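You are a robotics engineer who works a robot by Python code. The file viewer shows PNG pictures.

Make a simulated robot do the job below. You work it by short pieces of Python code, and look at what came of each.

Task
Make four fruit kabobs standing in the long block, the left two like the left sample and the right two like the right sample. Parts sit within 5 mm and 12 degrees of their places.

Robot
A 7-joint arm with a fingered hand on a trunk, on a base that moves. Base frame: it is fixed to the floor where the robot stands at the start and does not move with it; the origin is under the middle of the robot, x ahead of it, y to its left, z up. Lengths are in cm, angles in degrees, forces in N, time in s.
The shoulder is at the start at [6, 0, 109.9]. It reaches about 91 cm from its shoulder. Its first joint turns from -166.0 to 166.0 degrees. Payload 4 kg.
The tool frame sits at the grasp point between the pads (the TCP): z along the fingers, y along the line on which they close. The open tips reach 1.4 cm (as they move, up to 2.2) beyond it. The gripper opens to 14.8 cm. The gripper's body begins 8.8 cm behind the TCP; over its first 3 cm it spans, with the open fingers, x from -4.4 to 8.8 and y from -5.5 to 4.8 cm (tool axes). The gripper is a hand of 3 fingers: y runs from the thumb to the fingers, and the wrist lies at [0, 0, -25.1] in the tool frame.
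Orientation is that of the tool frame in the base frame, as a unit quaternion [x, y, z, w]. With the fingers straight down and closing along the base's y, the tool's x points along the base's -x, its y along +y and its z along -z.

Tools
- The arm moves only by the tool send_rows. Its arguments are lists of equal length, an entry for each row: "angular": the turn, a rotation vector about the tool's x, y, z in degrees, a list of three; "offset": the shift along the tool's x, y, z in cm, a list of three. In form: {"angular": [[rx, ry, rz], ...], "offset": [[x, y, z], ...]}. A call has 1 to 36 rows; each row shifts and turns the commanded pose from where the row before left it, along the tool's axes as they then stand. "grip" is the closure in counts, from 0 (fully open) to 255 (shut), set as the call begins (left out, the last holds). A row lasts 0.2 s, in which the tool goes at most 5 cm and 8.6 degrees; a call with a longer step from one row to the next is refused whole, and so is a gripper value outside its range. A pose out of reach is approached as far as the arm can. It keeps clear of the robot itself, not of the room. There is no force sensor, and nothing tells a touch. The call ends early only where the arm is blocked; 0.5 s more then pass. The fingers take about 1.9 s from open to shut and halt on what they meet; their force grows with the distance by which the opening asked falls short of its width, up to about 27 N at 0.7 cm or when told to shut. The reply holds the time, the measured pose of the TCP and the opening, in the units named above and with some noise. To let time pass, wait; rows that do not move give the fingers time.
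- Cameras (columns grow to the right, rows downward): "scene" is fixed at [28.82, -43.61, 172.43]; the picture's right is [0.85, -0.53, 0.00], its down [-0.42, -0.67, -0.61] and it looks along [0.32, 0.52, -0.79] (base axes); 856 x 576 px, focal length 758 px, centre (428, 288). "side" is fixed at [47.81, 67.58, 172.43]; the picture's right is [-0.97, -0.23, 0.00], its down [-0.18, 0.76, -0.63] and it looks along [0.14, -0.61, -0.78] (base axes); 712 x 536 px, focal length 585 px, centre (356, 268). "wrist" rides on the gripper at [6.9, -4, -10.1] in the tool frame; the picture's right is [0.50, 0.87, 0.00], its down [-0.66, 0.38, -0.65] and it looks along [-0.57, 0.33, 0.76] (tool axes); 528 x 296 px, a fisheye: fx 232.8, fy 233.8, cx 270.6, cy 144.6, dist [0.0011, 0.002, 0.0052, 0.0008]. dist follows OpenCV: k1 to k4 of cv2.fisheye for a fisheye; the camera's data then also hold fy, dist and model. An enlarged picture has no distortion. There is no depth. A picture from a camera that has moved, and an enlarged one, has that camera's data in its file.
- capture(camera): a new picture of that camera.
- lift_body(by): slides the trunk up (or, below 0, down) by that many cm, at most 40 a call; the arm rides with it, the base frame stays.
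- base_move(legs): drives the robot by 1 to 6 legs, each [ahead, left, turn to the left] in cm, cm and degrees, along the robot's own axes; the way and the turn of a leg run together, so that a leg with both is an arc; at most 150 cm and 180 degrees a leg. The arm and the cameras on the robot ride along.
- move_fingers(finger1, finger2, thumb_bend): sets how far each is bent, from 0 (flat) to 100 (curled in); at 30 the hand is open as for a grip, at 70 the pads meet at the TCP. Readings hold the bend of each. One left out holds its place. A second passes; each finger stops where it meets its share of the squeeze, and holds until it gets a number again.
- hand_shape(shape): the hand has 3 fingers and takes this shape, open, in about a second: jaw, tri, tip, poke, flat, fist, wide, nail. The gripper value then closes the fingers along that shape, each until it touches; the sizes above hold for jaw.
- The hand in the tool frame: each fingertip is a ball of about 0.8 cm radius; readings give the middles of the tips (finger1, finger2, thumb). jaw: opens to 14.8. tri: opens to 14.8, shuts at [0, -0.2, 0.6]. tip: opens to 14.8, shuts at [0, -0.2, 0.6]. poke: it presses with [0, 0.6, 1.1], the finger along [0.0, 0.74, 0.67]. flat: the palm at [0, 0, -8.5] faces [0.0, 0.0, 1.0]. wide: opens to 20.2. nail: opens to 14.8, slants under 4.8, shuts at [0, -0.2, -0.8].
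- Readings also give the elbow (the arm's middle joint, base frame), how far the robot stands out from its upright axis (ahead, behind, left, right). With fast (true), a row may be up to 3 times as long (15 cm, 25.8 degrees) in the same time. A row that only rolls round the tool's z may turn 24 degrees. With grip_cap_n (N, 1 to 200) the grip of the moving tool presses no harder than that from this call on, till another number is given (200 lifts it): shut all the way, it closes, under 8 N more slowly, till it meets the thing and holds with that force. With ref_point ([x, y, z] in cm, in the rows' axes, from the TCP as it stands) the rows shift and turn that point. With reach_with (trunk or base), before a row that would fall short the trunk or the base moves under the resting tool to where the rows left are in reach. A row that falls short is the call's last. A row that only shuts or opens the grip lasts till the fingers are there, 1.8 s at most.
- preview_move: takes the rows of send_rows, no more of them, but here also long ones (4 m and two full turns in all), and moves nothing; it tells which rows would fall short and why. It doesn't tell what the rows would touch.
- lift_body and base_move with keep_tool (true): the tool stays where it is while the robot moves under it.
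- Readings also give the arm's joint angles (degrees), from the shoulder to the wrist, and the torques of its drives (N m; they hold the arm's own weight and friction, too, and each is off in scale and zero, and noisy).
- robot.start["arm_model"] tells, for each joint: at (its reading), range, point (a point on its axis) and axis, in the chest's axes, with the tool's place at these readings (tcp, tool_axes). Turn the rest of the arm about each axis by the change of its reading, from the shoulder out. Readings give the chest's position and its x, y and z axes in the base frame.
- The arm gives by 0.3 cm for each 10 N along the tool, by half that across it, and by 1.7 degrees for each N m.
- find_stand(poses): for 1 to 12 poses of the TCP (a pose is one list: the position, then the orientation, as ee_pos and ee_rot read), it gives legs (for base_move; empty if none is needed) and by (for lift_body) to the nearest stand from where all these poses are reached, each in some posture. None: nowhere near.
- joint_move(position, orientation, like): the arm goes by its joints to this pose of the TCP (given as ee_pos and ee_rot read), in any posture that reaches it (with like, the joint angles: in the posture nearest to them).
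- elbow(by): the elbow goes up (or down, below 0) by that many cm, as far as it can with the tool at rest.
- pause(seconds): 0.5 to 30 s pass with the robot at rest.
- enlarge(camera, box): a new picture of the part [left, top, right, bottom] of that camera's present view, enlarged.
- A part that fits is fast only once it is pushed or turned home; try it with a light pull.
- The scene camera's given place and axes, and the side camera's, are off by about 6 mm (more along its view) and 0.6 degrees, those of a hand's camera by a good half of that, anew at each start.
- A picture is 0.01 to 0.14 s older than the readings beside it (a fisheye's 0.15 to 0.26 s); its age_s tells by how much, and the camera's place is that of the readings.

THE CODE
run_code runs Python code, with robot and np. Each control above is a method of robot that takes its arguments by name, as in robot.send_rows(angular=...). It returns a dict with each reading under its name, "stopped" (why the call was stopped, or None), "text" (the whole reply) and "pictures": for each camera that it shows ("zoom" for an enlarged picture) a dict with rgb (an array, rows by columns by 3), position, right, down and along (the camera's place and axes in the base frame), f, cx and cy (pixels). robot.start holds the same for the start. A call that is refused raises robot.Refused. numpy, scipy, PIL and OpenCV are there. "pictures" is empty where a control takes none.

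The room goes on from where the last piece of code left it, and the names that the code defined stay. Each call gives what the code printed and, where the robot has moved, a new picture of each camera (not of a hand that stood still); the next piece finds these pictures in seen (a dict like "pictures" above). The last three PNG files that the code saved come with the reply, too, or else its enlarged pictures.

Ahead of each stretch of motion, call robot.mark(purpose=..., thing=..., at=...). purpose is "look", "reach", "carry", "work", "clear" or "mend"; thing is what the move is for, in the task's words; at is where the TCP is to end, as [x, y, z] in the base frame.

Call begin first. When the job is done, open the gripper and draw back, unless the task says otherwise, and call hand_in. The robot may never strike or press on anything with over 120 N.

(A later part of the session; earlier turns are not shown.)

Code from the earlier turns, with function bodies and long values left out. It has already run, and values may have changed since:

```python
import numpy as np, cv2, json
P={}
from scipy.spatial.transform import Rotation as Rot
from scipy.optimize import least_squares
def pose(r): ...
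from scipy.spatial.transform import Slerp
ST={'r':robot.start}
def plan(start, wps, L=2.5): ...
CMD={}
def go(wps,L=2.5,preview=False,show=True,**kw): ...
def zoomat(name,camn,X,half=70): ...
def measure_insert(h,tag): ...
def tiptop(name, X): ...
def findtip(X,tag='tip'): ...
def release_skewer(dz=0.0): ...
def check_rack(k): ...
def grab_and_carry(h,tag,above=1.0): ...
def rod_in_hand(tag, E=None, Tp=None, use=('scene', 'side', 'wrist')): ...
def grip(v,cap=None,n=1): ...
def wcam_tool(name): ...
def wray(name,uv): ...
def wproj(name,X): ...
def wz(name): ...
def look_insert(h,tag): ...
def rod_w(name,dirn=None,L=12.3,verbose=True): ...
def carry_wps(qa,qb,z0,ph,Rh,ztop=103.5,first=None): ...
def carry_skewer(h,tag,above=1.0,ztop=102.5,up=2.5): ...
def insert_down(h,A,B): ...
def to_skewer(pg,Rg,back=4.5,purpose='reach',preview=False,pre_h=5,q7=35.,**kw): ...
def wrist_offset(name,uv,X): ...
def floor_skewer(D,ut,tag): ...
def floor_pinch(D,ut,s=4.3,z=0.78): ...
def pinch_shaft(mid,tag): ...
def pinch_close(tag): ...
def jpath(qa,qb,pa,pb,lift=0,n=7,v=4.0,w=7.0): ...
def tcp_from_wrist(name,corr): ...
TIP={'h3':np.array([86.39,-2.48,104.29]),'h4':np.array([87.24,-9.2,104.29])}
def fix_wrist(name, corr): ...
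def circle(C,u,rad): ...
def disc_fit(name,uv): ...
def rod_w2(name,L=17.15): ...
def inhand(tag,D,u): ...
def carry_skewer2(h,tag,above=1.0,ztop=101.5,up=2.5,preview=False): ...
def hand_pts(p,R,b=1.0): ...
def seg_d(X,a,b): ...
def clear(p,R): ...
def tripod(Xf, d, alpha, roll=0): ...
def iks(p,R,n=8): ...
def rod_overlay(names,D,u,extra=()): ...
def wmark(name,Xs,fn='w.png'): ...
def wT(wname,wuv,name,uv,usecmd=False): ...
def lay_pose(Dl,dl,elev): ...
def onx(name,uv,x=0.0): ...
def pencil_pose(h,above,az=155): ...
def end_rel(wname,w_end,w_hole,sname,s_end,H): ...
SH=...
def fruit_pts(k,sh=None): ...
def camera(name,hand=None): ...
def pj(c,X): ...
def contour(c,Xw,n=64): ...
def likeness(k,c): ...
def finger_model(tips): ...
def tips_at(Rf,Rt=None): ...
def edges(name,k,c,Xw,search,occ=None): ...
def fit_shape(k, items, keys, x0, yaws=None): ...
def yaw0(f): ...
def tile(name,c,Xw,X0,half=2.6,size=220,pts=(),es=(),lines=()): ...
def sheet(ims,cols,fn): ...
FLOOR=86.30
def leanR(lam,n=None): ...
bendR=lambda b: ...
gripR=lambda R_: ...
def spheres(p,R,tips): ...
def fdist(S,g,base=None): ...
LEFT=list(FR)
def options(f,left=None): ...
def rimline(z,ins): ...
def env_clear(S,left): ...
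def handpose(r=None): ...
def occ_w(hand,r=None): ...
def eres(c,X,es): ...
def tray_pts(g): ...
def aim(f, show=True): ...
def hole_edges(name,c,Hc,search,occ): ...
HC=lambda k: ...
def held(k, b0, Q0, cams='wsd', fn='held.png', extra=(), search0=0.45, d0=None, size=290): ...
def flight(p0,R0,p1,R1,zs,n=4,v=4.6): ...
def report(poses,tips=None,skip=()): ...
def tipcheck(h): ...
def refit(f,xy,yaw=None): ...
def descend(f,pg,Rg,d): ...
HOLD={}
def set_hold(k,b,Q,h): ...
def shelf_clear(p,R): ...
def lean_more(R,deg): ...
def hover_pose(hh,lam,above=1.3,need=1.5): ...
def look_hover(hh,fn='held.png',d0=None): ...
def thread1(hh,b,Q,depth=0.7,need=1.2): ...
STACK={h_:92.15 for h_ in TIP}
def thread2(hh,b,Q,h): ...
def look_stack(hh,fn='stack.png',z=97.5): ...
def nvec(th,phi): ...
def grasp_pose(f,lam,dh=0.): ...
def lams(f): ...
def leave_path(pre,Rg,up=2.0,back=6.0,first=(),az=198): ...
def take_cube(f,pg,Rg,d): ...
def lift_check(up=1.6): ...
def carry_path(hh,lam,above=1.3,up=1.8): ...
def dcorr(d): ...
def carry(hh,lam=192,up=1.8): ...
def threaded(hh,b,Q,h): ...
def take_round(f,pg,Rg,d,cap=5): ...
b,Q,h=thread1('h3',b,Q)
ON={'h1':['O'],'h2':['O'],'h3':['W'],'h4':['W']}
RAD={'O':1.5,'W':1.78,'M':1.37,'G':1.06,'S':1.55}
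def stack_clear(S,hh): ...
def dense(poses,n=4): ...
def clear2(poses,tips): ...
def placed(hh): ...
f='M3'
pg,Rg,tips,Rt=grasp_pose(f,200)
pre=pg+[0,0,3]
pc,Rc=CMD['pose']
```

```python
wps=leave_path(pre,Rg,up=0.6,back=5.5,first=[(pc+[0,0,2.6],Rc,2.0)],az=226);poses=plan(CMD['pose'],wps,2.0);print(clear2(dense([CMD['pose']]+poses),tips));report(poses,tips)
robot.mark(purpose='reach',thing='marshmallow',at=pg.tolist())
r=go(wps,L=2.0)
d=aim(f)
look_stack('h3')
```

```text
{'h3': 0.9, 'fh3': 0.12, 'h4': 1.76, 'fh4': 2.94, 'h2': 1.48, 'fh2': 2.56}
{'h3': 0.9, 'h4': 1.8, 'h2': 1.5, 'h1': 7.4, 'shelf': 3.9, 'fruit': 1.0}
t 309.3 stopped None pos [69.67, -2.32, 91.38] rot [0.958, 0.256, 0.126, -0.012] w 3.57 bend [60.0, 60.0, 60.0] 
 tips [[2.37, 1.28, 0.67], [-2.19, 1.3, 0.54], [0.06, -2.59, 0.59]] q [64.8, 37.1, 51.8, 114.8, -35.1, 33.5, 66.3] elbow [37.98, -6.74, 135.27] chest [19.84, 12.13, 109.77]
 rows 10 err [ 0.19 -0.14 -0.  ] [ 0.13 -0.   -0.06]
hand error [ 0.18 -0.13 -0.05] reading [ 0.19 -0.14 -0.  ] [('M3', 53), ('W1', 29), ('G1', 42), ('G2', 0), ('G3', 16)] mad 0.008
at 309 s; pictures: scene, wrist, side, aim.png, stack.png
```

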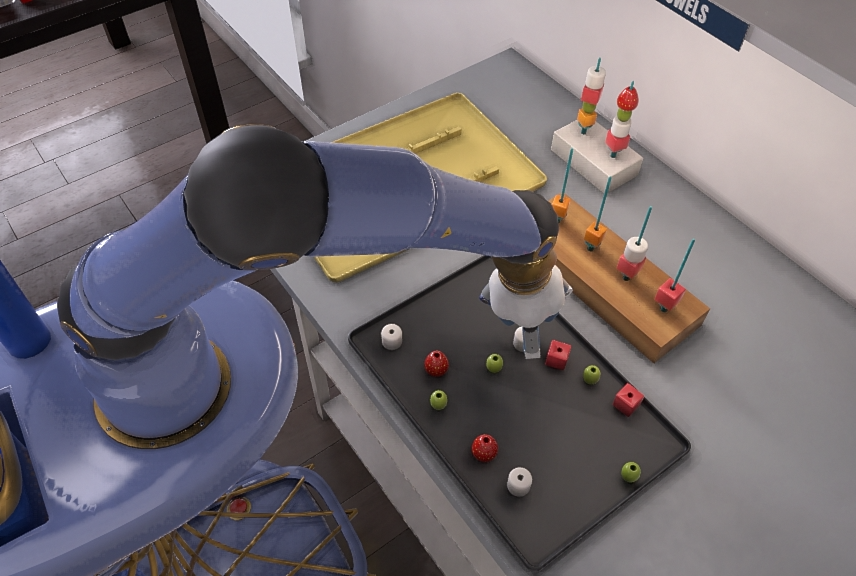

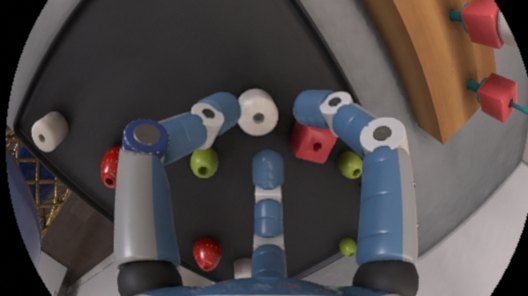

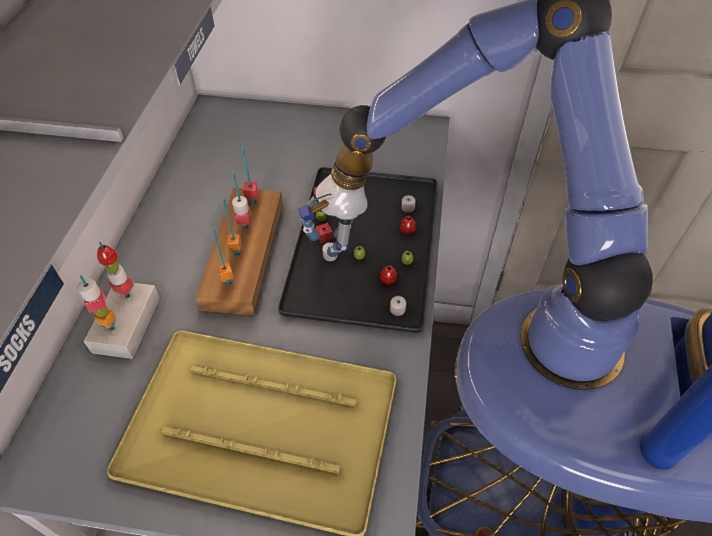

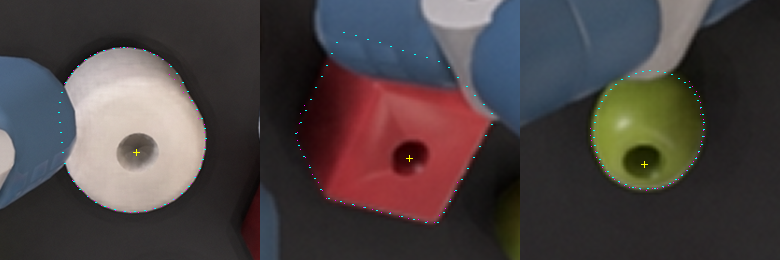

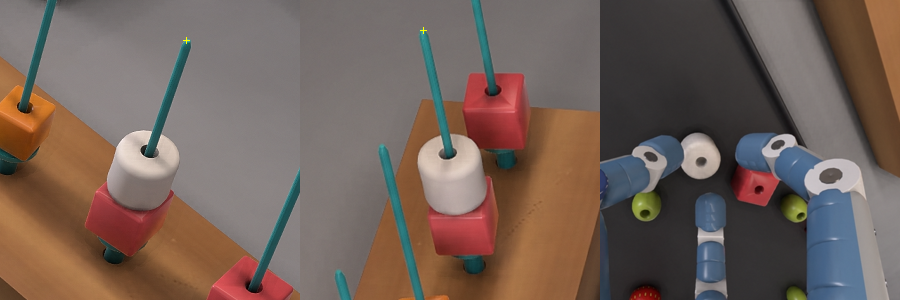

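```python
dd=dcorr(d);b,Q,h=take_round(f,pg,Rg,dd)
for x in ('h4',):
    ph,Rh=hover_pose(x,192);print(HOLD['extra'],shelf_clear(ph,Rh))
```

```text
t 310.5 stopped None pos [69.45, -2.27, 88.36] rot [0.958, 0.256, 0.125, -0.013] w 3.57 bend [60.0, 60.0, 60.0] 
 tips [[2.37, 1.28, 0.67], [-2.19, 1.3, 0.54], [0.06, -2.59, 0.59]] q [61.4, 39.3, 47.1, 115.7, -37.9, 29.3, 68.3] elbow [39.45, -7.16, 134.22] chest [19.85, 12.13, 109.77]
 rows 5 err [ 0.06 -0.16 -0.07] [ 0.21  0.14 -0.05]
[-0.08, -12.3, 2.85, -3.79, 0.09, -0.24, 0.01]
t 311.7 stopped None pos [69.46, -2.26, 88.39] rot [0.959, 0.255, 0.126, -0.011] w 2.39 bend [64.0, 64.0, 63.0] 
 tips [[1.68, 1.0, 0.55], [-1.66, 0.88, 0.58], [-0.05, -1.99, 0.65]] q [61.4, 39.3, 47.1, 115.7, -37.9, 29.3, 68.3] elbow [39.45, -7.16, 134.22] chest [19.84, 12.13, 109.77]
[-0.05, -11.68, 2.63, -3.78, 0.04, -0.3, -0.02]
held: bottom [69.83 -2.18 86.43] tilt [-2.3  0. ] shift [ 0.16 -0.05  0.13] hand err [ 0.1  -0.13  0.06] n [39, 5, 31] [24, 0, 24] mad 0.01
in tool: bottom [-0.19  0.02  2.07] axis [ 0.213  0.023 -0.977] lean 12.3
1.0 1.5257202187559784
at 312 s; pictures: scene, wrist, side, held.png
```

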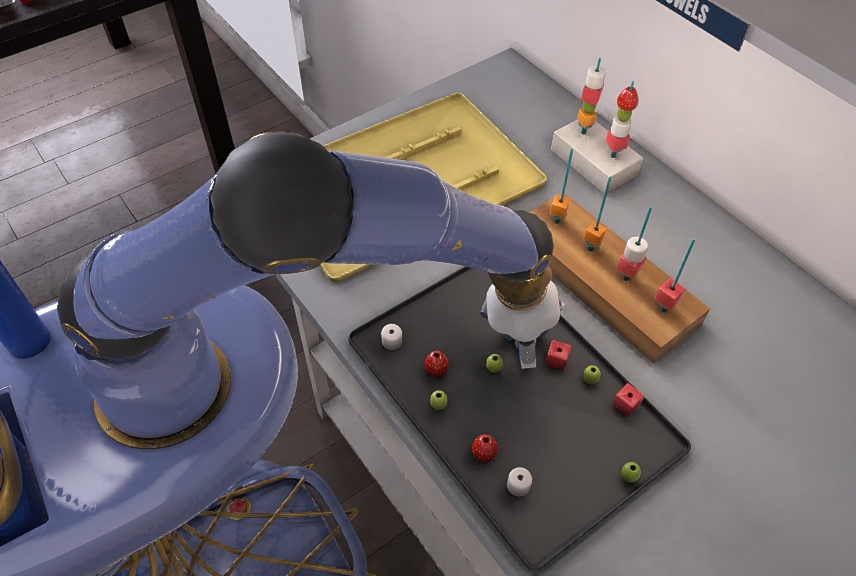

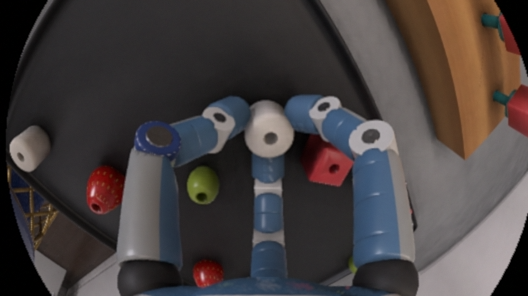

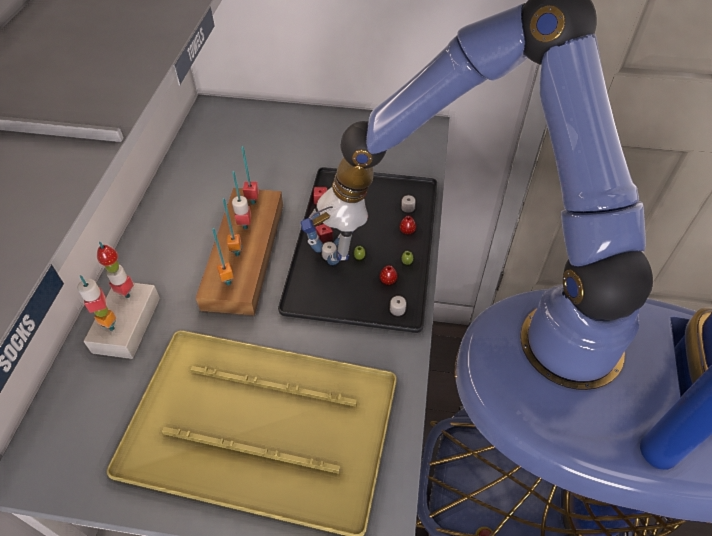

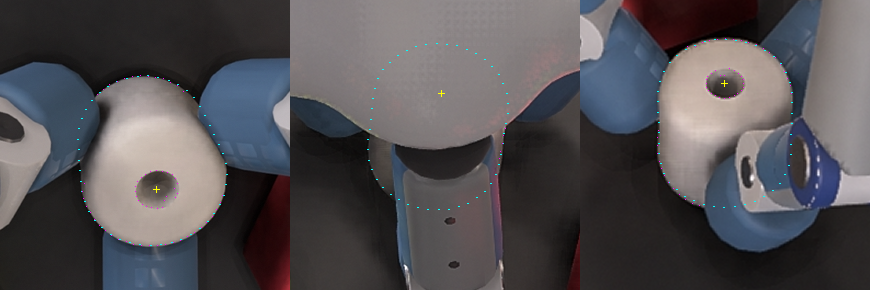

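```python
LEFT.remove(f)
wps,ph,Rh=carry_path('h4',192,up=3.2);go(wps,L=2.5,preview=True)
b,Q,h=carry('h4',lam=192,up=3.2)
```

```text
11 rows: every row is in reach
fingertips at the last pose, as now bent (base frame): [[89.0, -9.7, 107.7], [85.8, -10.6, 106.8], [86.5, -7.3, 107.1]]
{'h3': 4.2, 'h4': 2.0, 'h2': 9.4, 'h1': 12.0, 'shelf': 1.5, 'fruit': 2.0}
piece clear {'h3': 4.6, 'h4': 0.8, 'h2': 10.2, 'h1': 16.0}
t 314.4 stopped None pos [86.92, -9.2, 107.69] rot [0.981, 0.157, 0.114, -0.005] w 2.33 bend [63.0, 64.0, 64.0] 
 tips [[1.79, 1.06, 0.56], [-1.57, 1.0, 0.62], [0.04, -1.9, 0.62]] q [39.0, 53.8, 47.8, 44.3, -32.4, 80.2, 63.7] elbow [50.0, -3.74, 127.73] chest [19.82, 12.13, 109.77]
 rows 11 err [-0.02  0.02  0.04] [-0.07  0.22  0.08]
held: bottom [ 87.43  -9.17 105.58] tilt [-3.3 -0.3] shift [ 0.14  0.02 -0.01] hand err [ 0.14  0.05 -0.02] n [41, 13, 21] [24, 0, 0] mad 0.012
offset from tip [0.19 0.03 1.29]
in tool: bottom [-0.14  0.06  2.07] axis [ 0.172  0.013 -0.985] lean 9.9
slip [ 0.05  0.04 -0.  ]
at 314 s; pictures: scene, wrist, side, held.png
```

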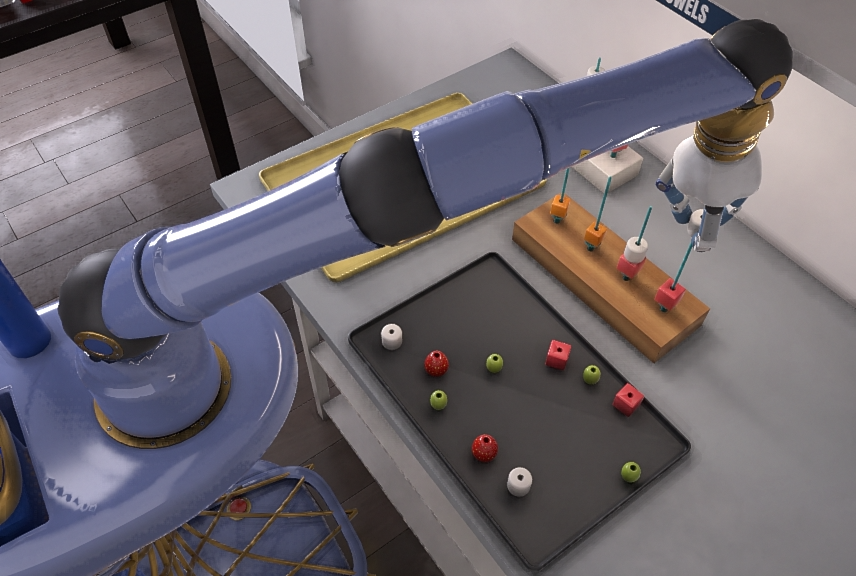

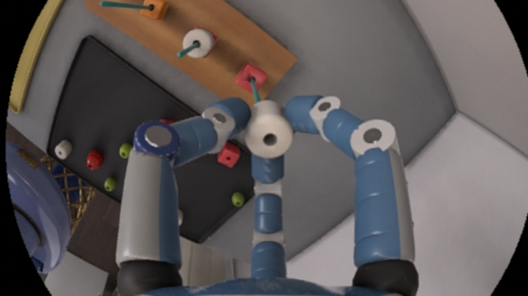

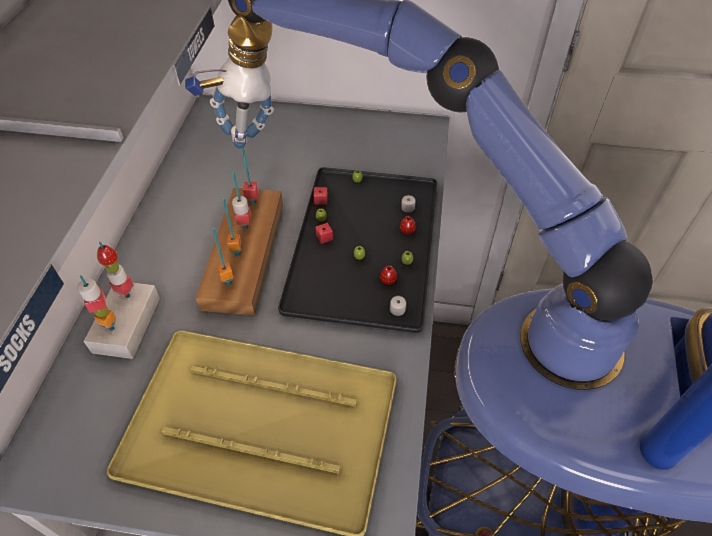

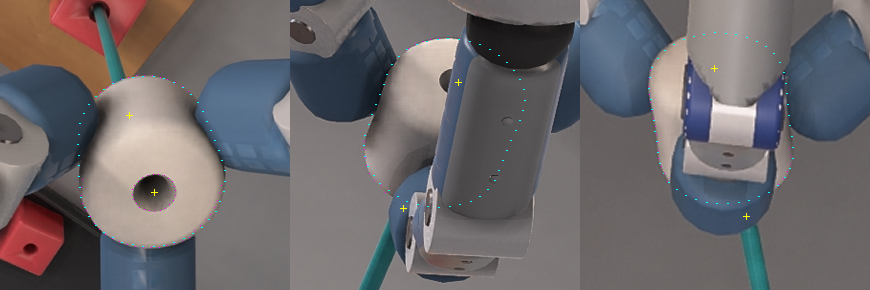

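```python
def best_leave(pre,Rg,tips,rise=2.6,azs=(200,210,220,230,240),back=5.5):
    pc,Rc=CMD['pose'];best=None
    for az in azs:
        wps=leave_path(pre,Rg,up=0.6,back=back,first=[(pc+[0,0,rise],Rc,2.0)],az=az);poses=plan(CMD['pose'],wps,2.0);c=clear2(dense([CMD['pose']]+poses),tips)
        s=min([v for k,v in c.items() if k[0]=='h']+[0.9])
        if best is None or s>best[0]+0.01: best=(s,az,wps,c)
    print('leave az',best[1],best[3]);return best[2]
b,Q,h=thread1('h4',b,Q)
if threaded('h4',b,Q,h):
    r=thread2('h4',b,Q,h)
    robot.mark(purpose='clear',thing='marshmallow',at=CMD['pose'][0].tolist())
    r=grip(gripR(2.6),5);placed('h4')
    look_stack('h4',z=96)
    f='G1';print([o for o in options(f) if 170<=o[0]<=215])
    pg,Rg,tips,Rt=grasp_pose(f,190);pre=pg+[0,0,3];wps=best_leave(pre,Rg,tips_at(2.6))
```

```text
extra lean 2.5 move [-0.16 -0.02 -0.84]
t 315.8 stopped None pos [86.81, -9.28, 105.78] rot [0.981, 0.157, 0.112, -0.008] w 2.29 bend [63.0, 64.0, 64.0] 
 tips [[1.69, 0.97, 0.61], [-1.57, 1.0, 0.62], [0.04, -1.9, 0.62]] q [40.1, 54.1, 47.3, 47.7, -32.1, 77.3, 64.1] elbow [49.58, -4.24, 127.63] chest [19.84, 12.13, 109.77]
 rows 5 err [-0.   -0.04  0.11] [ 0.22 -0.31  0.12]
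[-0.08 -0.08  0.46 -0.13  0.06  0.04  0.02]
held: bottom [ 87.29  -9.37 103.59] tilt [-2.7 -0.5] shift [ 0.15 -0.13 -0.03] hand err [ 0.11 -0.1  -0.02] n [39, 14, 20] [24, 0, 0] mad 0.011
offset from tip [ 0.05 -0.17 -0.7 ] slip in tool [0.03 0.04 0.02]
threaded True 0.1
release with bottom at 95.02 slide 0.3
t 317.9 stopped None pos [86.76, -9.24, 97.05] rot [0.981, 0.157, 0.11, -0.007] w 2.44 bend [64.0, 64.0, 63.0] 
 tips [[1.71, 1.14, 0.59], [-1.57, 1.0, 0.62], [-0.05, -1.94, 0.5]] q [43.0, 57.3, 46.5, 58.8, -34.7, 65.3, 67.1] elbow [49.51, -6.21, 125.85] chest [19.84, 12.13, 109.73]
 rows 8 err [-0.06 -0.14 -0.05] [ 0.07 -0.1   0.1 ]
[ 0.02 -0.19  0.57  0.04 -0.04 -0.01 -0.09]
t 319.1 stopped None pos [86.79, -9.25, 97.05] rot [0.981, 0.156, 0.112, -0.008] w 3.6 bend [60.0, 60.0, 60.0] 
 tips [[2.22, 1.36, 0.58], [-2.16, 1.33, 0.6], [-0.02, -2.62, 0.61]] q [43.0, 57.3, 46.5, 58.9, -34.8, 65.2, 67.1] elbow [49.51, -6.21, 125.85] chest [19.85, 12.13, 109.73]
h4 ['W', 'M'] 97.27000000000001
[(170, 2.98, 'G2'), (175, 3.22, 'W1'), (180, 3.12, 'S1'), (185, 2.83, 'S1'), (190, 2.55, 'S1'), (195, 2.27, 'S1'), (200, 2.02, 'S1'), (205, 1.81, 'S1'), (210, 1.66, 'S1'), (215, 1.58, 'S1')]
leave az 240 {'h3': 1.3, 'fh3': 1.31, 'h4': 1.02, 'fh4': -0.02}
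at 319 s; pictures: scene, wrist, side, held.png, stack.png
```

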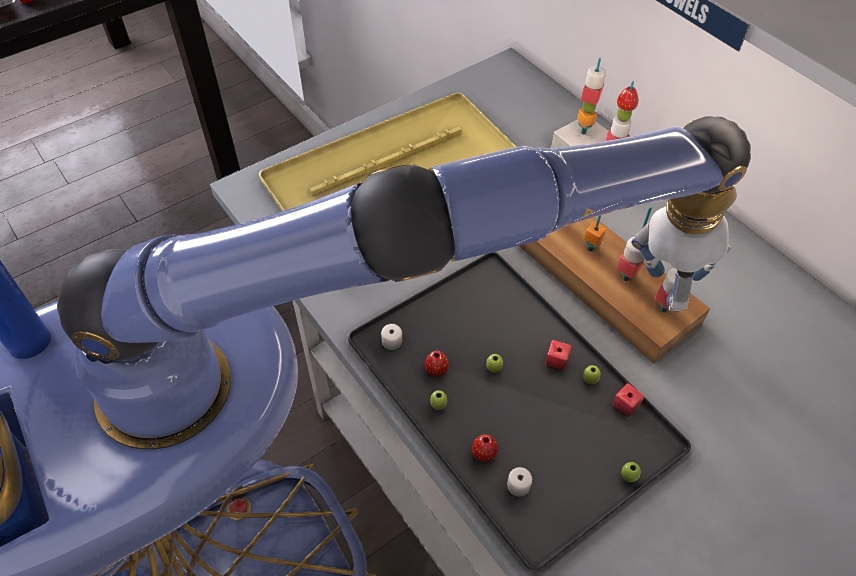

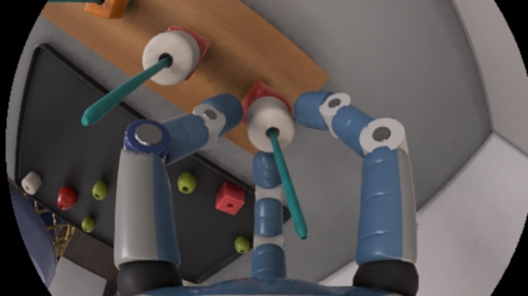

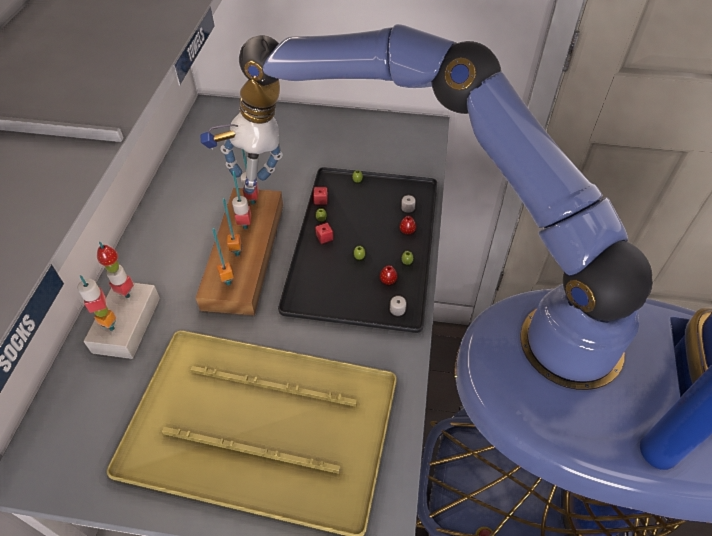

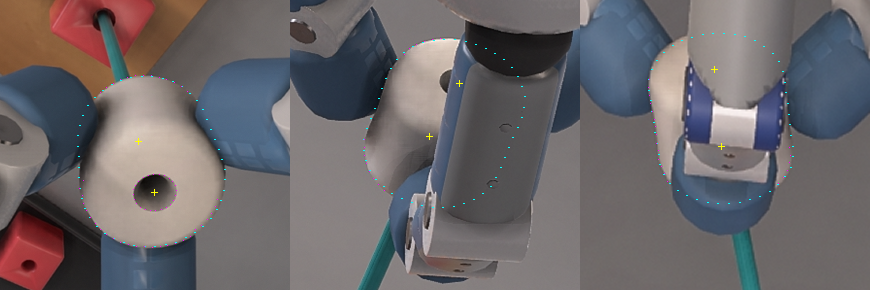

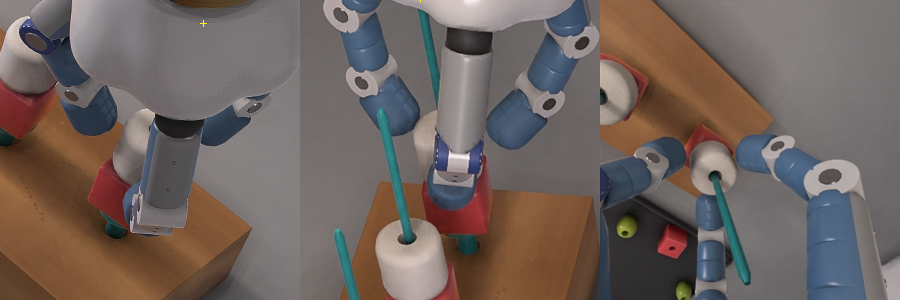

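```python
wps=best_leave(pre,Rg,tips_at(2.6),azs=(228,));report(plan(CMD['pose'],wps,2.0),tips_at(2.6))
robot.mark(purpose='reach',thing='grape',at=pg.tolist())
r=go(wps,L=2.0)
d=aim(f)
look_stack('h4')
```

```text
leave az 228 {'h3': 1.3, 'fh3': 1.31, 'h4': 0.82, 'fh4': -0.02}
{'h3': 1.3, 'h4': 0.9, 'h2': 7.3, 'h1': 13.9, 'shelf': 3.8, 'fruit': 1.6}
t 321.9 stopped None pos [64.0, -3.49, 91.48] rot [0.977, 0.171, 0.125, 0.002] w 3.62 bend [60.0, 60.0, 60.0] 
 tips [[2.22, 1.36, 0.58], [-2.16, 1.33, 0.6], [-0.02, -2.62, 0.61]] q [71.8, 29.0, 52.0, 126.0, -33.4, 26.5, 73.2] elbow [34.48, -4.49, 138.4] chest [19.84, 12.07, 109.87]
 rows 12 err [ 0.08 -0.24  0.18] [-0.23  0.1  -0.17]
hand error [ 0.12 -0.26 -0.05] reading [ 0.08 -0.24  0.18] [('G1', 57), ('W1', 55), ('S1', 6), ('S2', 4), ('G2', 31), ('G3', 50)] mad 0.027
at 322 s; pictures: scene, wrist, side, aim.png, stack.png
```

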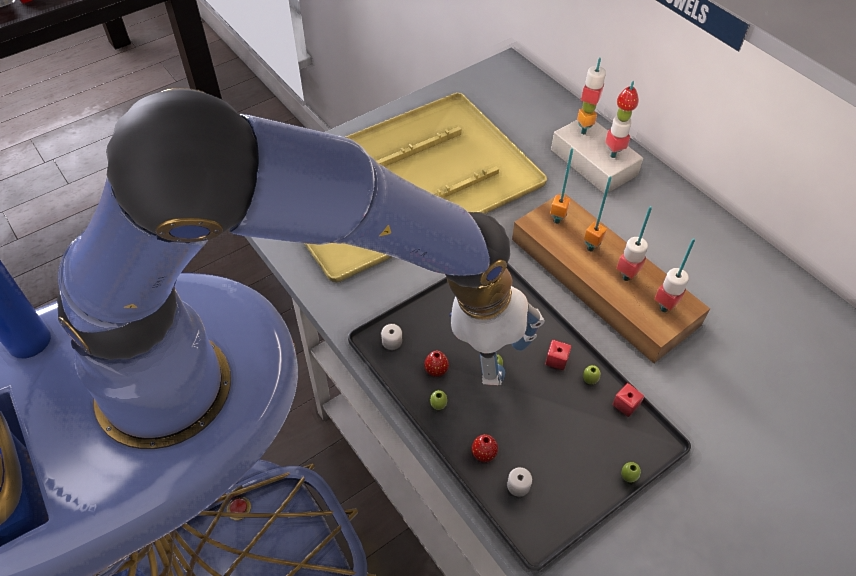

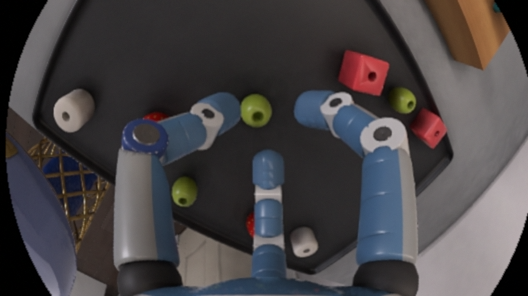

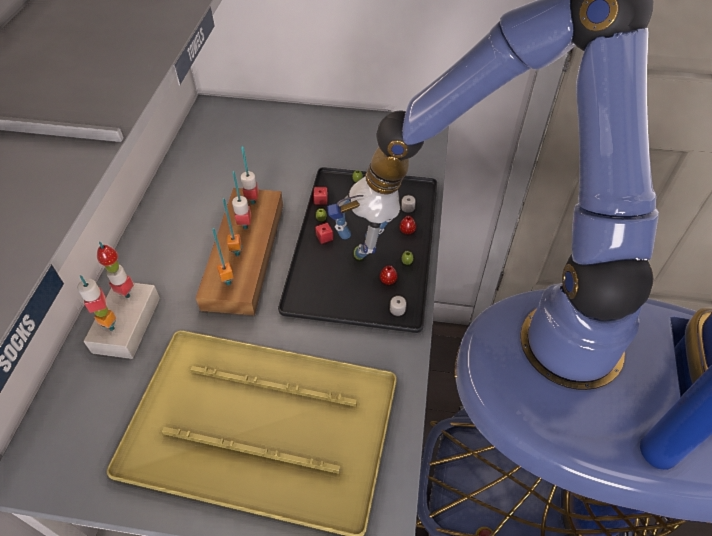

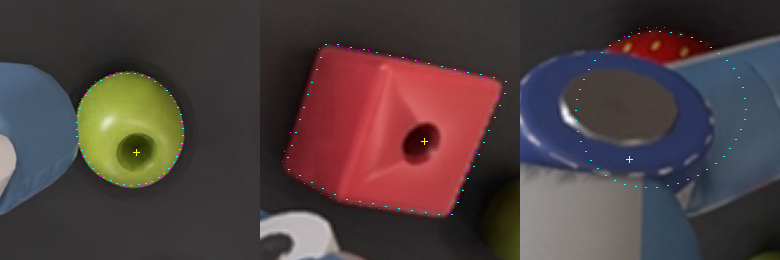

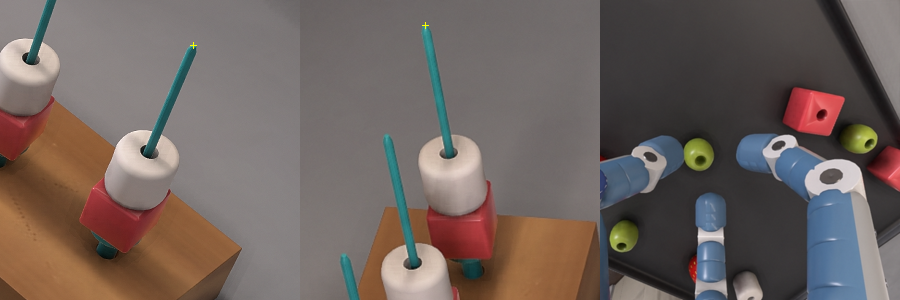

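```python
def take_round(f,pg,Rg,d,cap=5,g=None):
    k=f[0];p=pg-d;kw={} if g is None else {'grip':g}
    r=go([(p+[0,0,1.2],Rg,1.4),(p,Rg,0.7)],L=1.4,grip_cap_n=cap,**kw);b0=np.array([P[f][0],P[f][1],FLOOR])
    r=grip(255,cap);print(r['joint torques'])
    b,Q,h,_=held(k,b0,np.eye(3),d0=d);set_hold(k,b,Q,h);return b,Q,h
dd=dcorr(d);dd[2]=0.03
b,Q,h=take_round(f,pg,Rg,dd,g=gripR(2.28))
```

```text
t 323.3 stopped None pos [63.96, -3.34, 88.35] rot [0.977, 0.171, 0.125, 0.002] w 3.0 bend [62.0, 62.0, 62.0] 
 tips [[1.88, 1.19, 0.61], [-1.89, 0.99, 0.59], [0.06, -2.33, 0.55]] q [65.4, 31.6, 44.6, 126.9, -37.9, 21.5, 77.0] elbow [36.38, -4.93, 137.46] chest [19.85, 12.07, 109.86]
 rows 5 err [ 0.12 -0.24  0.08] [-0.23  0.1  -0.17]
t 324.4 stopped None pos [63.95, -3.34, 88.36] rot [0.977, 0.171, 0.125, 0.002] w 1.74 bend [66.0, 65.0, 65.0] 
 tips [[1.37, 0.81, 0.56], [-1.4, 0.92, 0.6], [-0.03, -1.65, 0.63]] q [65.4, 31.5, 44.6, 127.0, -37.8, 21.5, 77.0] elbow [36.38, -4.93, 137.46] chest [19.85, 12.07, 109.86]
[-0.31, -9.73, 1.5, -3.87, -0.02, -0.32, -0.01]
held: bottom [64.22 -3.37 86.32] tilt [-1.8  1. ] shift [ 0.11 -0.12  0.02] hand err [ 0.06 -0.29 -0.18] n [35, 7, 22] [24, 1, 24] mad 0.017
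in tool: bottom [-0.14  0.    1.79] axis [ 0.223  0.018 -0.975] lean 12.9
at 324 s; pictures: scene, wrist, side, held.png
```

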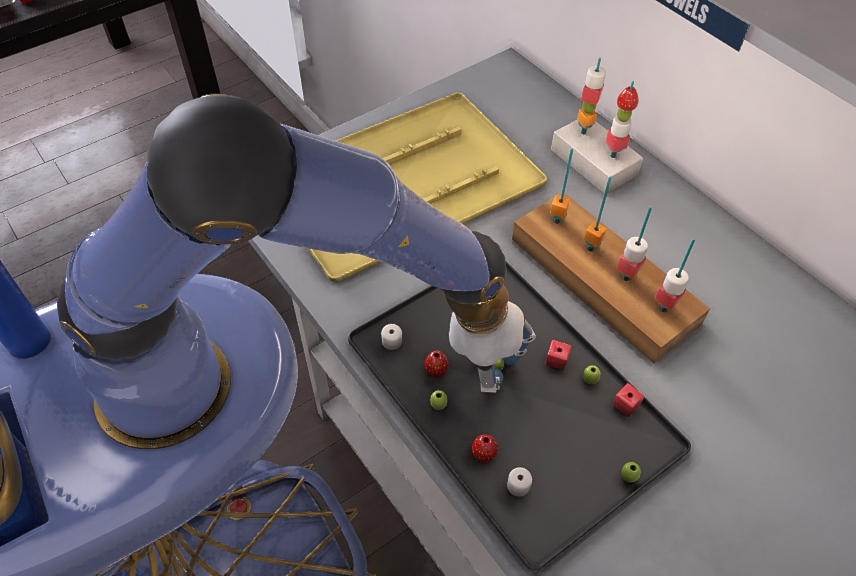

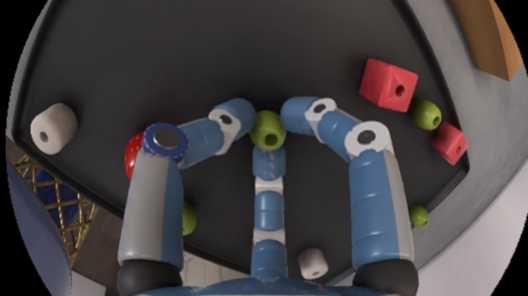

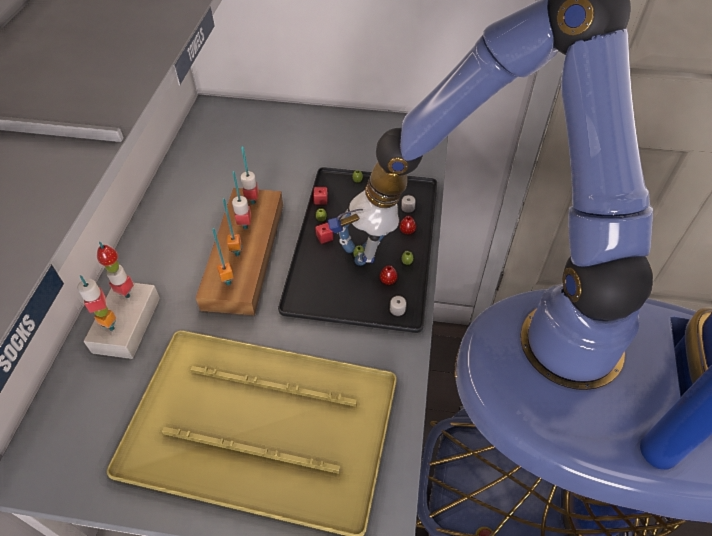

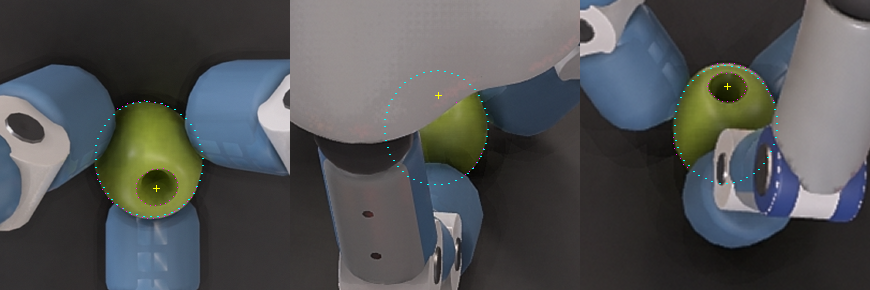

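```python
prof0=SH['G']['prof'].copy()
for add in (0,0.03,0.06):
    SH['G']['prof']=prof0+add
    print(add,end=' ');bb,QQ,hh_,_=held('G',b,Q,d0=pose(ST['r'])[0]-CMD['pose'][0],fn=None)
SH['G']['prof']=prof0.copy()
```

```text
0 held: bottom [64.22 -3.37 86.32] tilt [-1.8  1.2] shift [-0.  0.  0.] hand err [ 0.06 -0.29 -0.19] n [35, 7, 22] [24, 2, 24] mad 0.019
0.03 held: bottom [64.22 -3.34 86.34] tilt [-1.8  0.9] shift [-0.    0.03  0.02] hand err [ 0.09 -0.18  0.01] n [35, 8, 21] [24, 1, 24] mad 0.015
0.06 held: bottom [64.19 -3.32 86.34] tilt [-1.2  0.7] shift [-0.02  0.04  0.02] hand err [ 0.12 -0.09  0.17] n [34, 9, 20] [24, 1, 24] mad 0.007
at 324 s; pictures: 912_zoom.png, 913_zoom.png, 914_zoom.png
```

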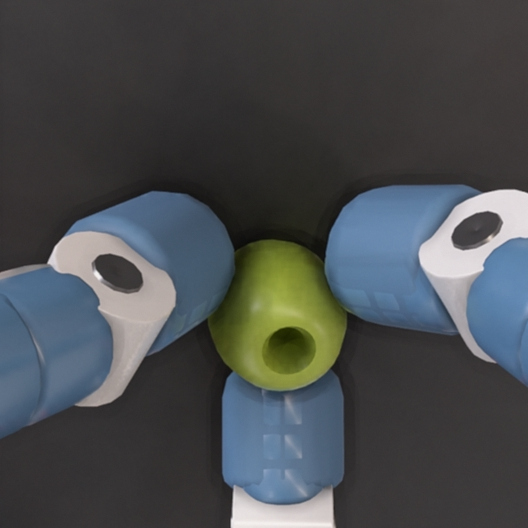

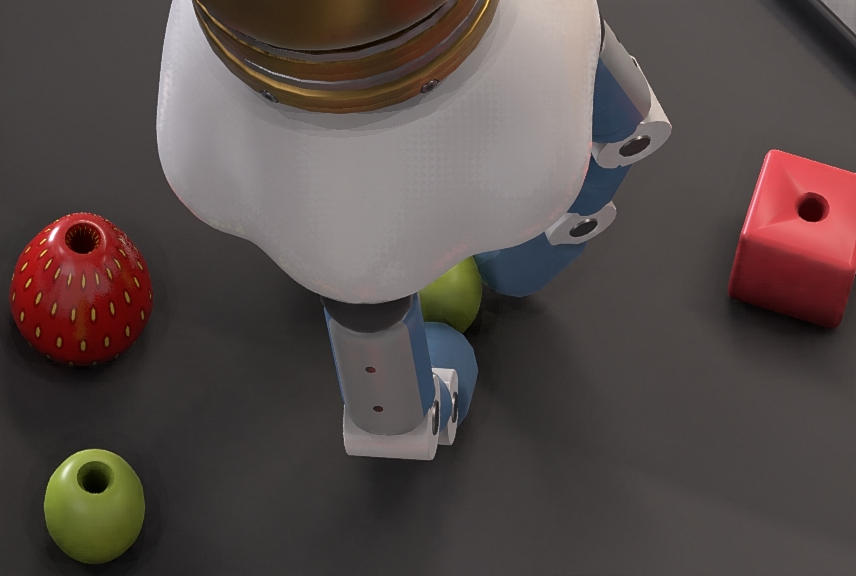

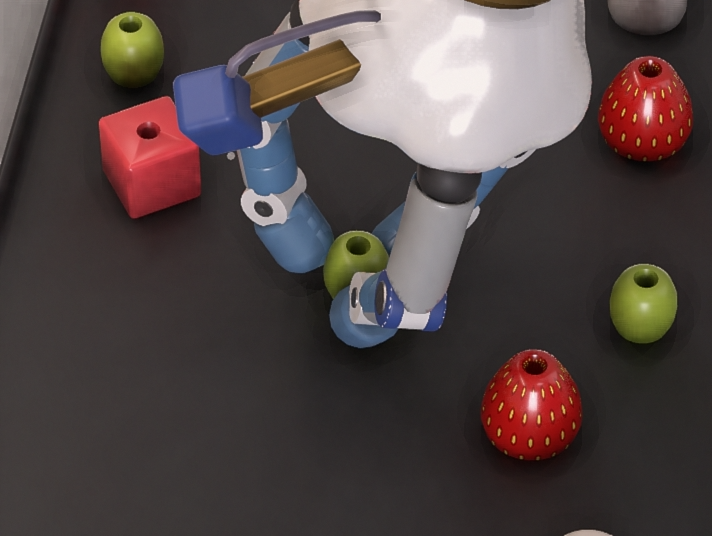

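```python
SH['G']['prof']=prof0+0.05
b,Q,h,_=held('G',b,Q,d0=pose(ST['r'])[0]-CMD['pose'][0],fn=None);set_hold('G',b,Q,h)
LEFT.remove(f)
ok=lift_check()
def gsize(f):
    k=f[0];zoomat('s_'+f,'scene',P[f]-[0,0,1.2],72);zoomat('d_'+f,'side',P[f]-[0,0,1.2],60);names=['s_'+f,'d_'+f];occ=occ_w(handpose())
    base=prof0 if k=='G' else profS;x=np.array([P[f][0],P[f][1],1.,SH[k]['h']])
    mk=lambda x:fruit_pts(k,{'h':x[3],'prof':base*x[2]})+[x[0],x[1],FLOOR]
    for search in(0.3,0.2):
        E=[edges(n,k,camera(n),mk(x),search,occ) for n in names]
        s=least_squares(lambda x:np.concatenate([eres(camera(n),mk(x),e) for n,e in zip(names,E)])/0.03,x,loss='soft_l1');x=s.x
    print(f,x.round(3),(x[:2]-P[f][:2]).round(2),[len(e) for e in E],(np.median(np.abs(s.fun))*0.03).round(3));return x
profS=SH['S']['prof'].copy()
GS={g:gsize(g) for g in ['G2','G3','G4','S1','S2']}
```

```text
held: bottom [64.2  -3.32 86.34] tilt [-1.5  0.7] shift [-0.01  0.04  0.02] hand err [ 0.11 -0.12  0.11] n [35, 8, 20] [24, 1, 24] mad 0.009
in tool: bottom [-0.31  0.09  2.04] axis [ 0.225  0.024 -0.974] lean 13.1
t 325.4 stopped None pos [63.9, -3.3, 89.83] rot [0.977, 0.171, 0.125, 0.003] w 1.73 bend [66.0, 65.0, 65.0] 
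 tips [[1.37, 0.81, 0.56], [-1.4, 0.92, 0.6], [-0.03, -1.65, 0.63]] q [68.3, 29.9, 48.0, 126.7, -35.0, 23.9, 74.8] elbow [35.34, -4.55, 138.02] chest [19.85, 12.07, 109.86]
 rows 3 err [ 0.06 -0.2  -0.04] [-0.34  0.08 -0.19]
held: bottom [64.17 -3.29 87.89] tilt [-2.4  0.8] shift [ 0.06 -0.09  0.06] hand err [ 0.11 -0.12 -0.01] n [34, 7, 21] [24, 5, 24] mad 0.01
in tool: bottom [-0.31  0.05  1.96] axis [ 0.211  0.018 -0.977] lean 12.2
slip 0.09 0.9
G2 [54.92  -4.03   1.033  2.554] [-0.01  0.01] [64, 54] 0.01
G3 [ 73.817 -11.201   1.031   2.58 ] [ 0. -0.] [64, 44] 0.01
G4 [ 69.294 -24.132   1.029   2.561] [ 0.   -0.02] [57, 60] 0.01
S1 [57.6    0.791  1.016  3.215] [-0.02  0.  ] [64, 51] 0.018
S2 [ 56.294 -12.439   1.014   3.203] [-0.02 -0.01] [60, 52] 0.015
at 325 s; pictures: scene, wrist, side, lift.png
```

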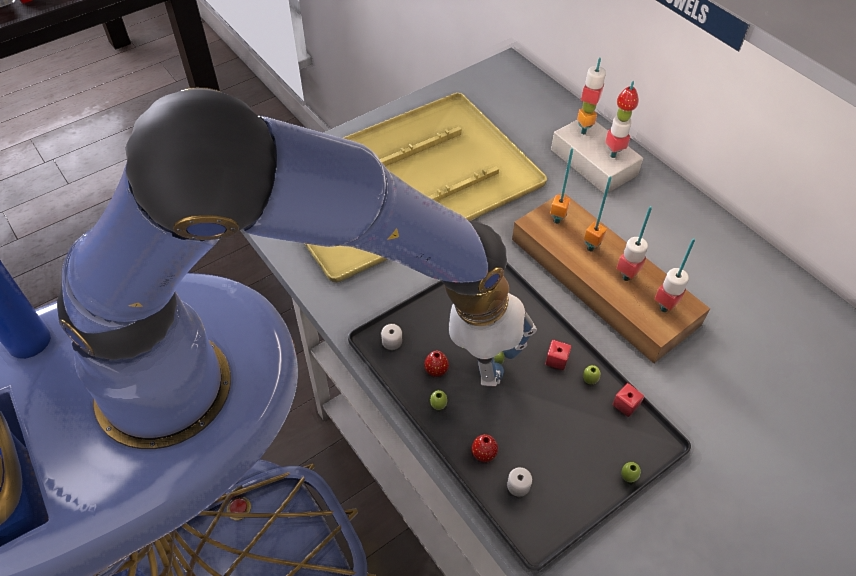

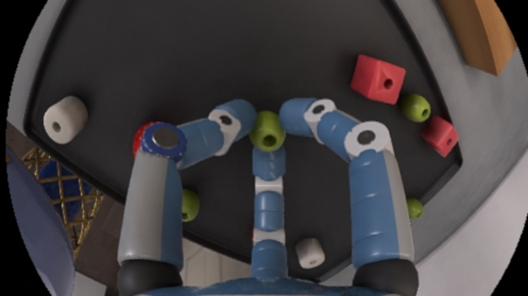

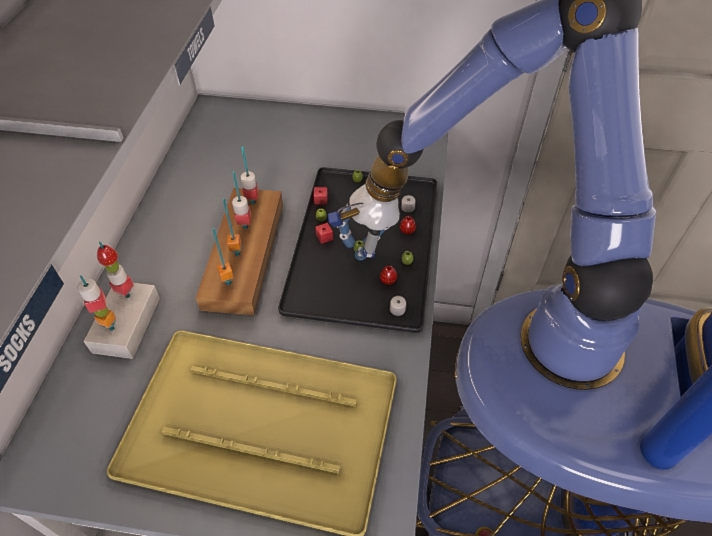

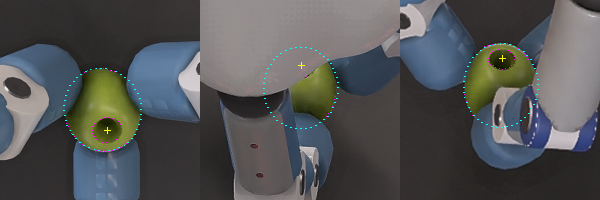

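```python
SH['G']['prof']=prof0*1.038;SH['G']['h']=2.56;SH['S']['prof']=profS*1.015;SH['S']['h']=3.21;RAD['G']=1.1;RAD['S']=1.58
for g in GS: P[g]=np.array([GS[g][0],GS[g][1],FLOOR+SH[g[0]]['h']])
b,Q,h=carry('h1',lam=192)
```

```text
{'h3': 9.7, 'h4': 14.5, 'h2': 4.7, 'h1': 1.8, 'shelf': 1.6, 'fruit': 5.0}
piece clear {'h3': 10.4, 'h4': 16.3, 'h2': 4.8, 'h1': 0.8}
t 328.0 stopped None pos [84.55, 10.88, 107.53] rot [0.983, 0.149, 0.106, -0.005] w 1.7 bend [66.0, 66.0, 65.0] 
 tips [[1.37, 0.81, 0.56], [-1.42, 0.75, 0.7], [-0.03, -1.65, 0.63]] q [30.7, 41.1, 50.6, 70.7, -32.2, 69.5, 89.9] elbow [47.79, 2.06, 133.74] chest [19.86, 12.07, 109.92]
 rows 11 err [-0.06 -0.2  -0.03] [-0.23  0.02  0.34]
held: bottom [ 84.7   10.83 105.53] tilt [-1.   1.5] shift [-0.06 -0.17 -0.06] hand err [-0.08 -0.16 -0.02] n [35, 3, 0] [24, 0, 0] mad 0.009
offset from tip [-0.04 -0.2   1.24]
in tool: bottom [-0.29  0.1   2.  ] axis [ 0.202 -0.01  -0.979] lean 11.6
slip [0.02 0.05 0.04]
at 328 s; pictures: scene, wrist, side, held.png
```

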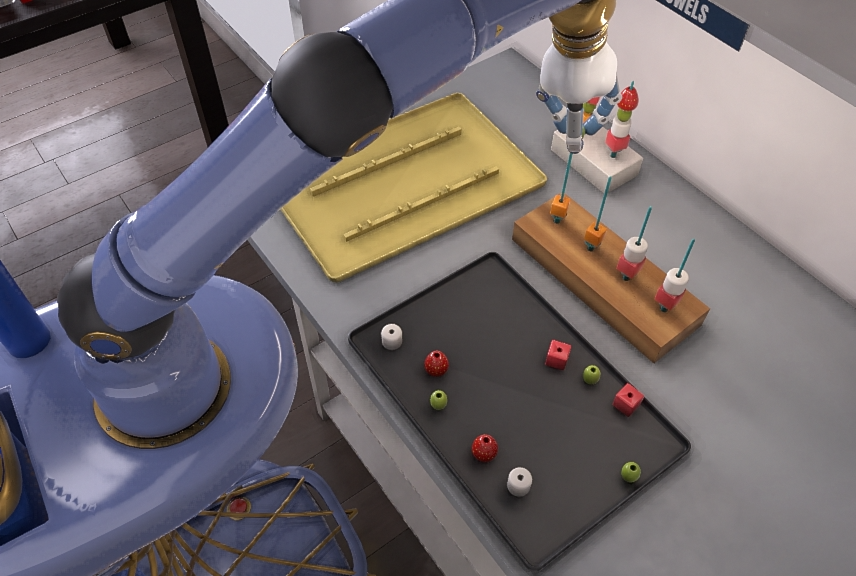

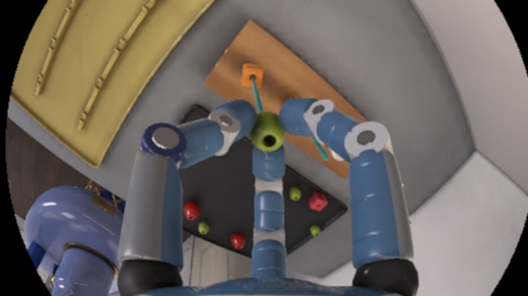

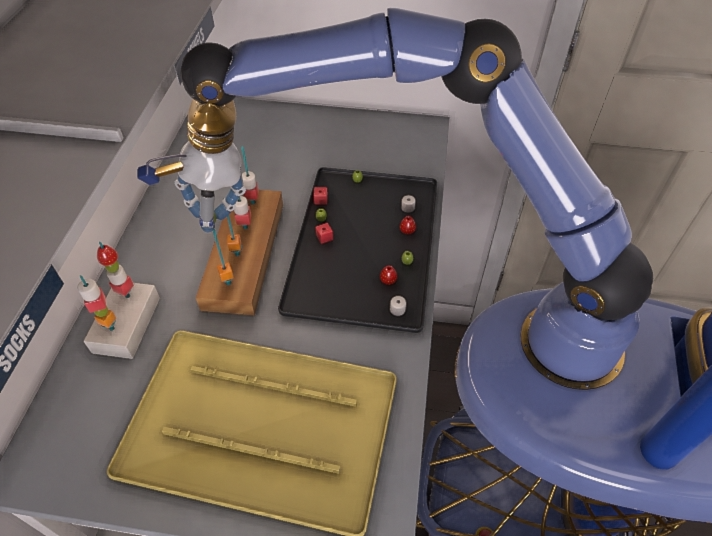

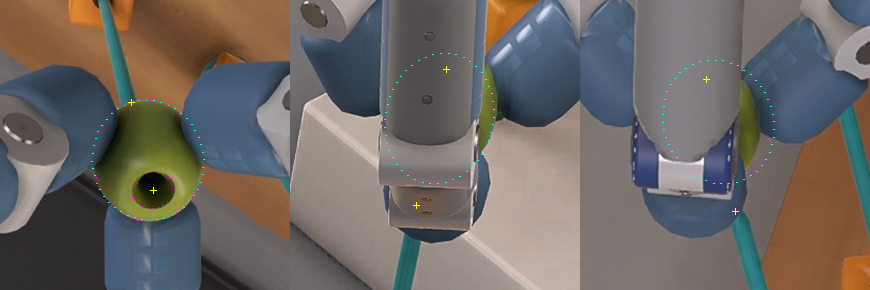

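```python
b,Q,h=thread1('h1',b,Q);ok=threaded('h1',b,Q,h)
```

```text
extra lean 0.25 move [ 0.04  0.2  -0.79]
t 329.3 stopped None pos [84.79, 11.07, 105.64] rot [0.984, 0.144, 0.104, -0.019] w 1.78 bend [66.0, 66.0, 65.0] 
 tips [[1.37, 0.81, 0.56], [-1.42, 0.75, 0.46], [-0.03, -1.65, 0.63]] q [31.3, 42.4, 50.2, 72.2, -31.3, 67.2, 90.1] elbow [48.05, 1.92, 133.17] chest [19.86, 12.08, 109.92]
 rows 5 err [ 0.11 -0.16  0.01] [-0.13 -0.26 -0.08]
[-0.67  0.5  -0.33 -0.02 -0.09 -0.04  0.02]
held: bottom [ 84.94  11.12 103.69] tilt [0.1 1.4] shift [ 0.12 -0.04  0.07] hand err [ 0.11 -0.08  0.04] n [35, 1, 2] [24, 0, 0] mad 0.009
offset from tip [ 0.2   0.09 -0.6 ] slip in tool [ 0.01 -0.01 -0.03]
threaded True 1.5
at 329 s; pictures: scene, wrist, side, held.png
```

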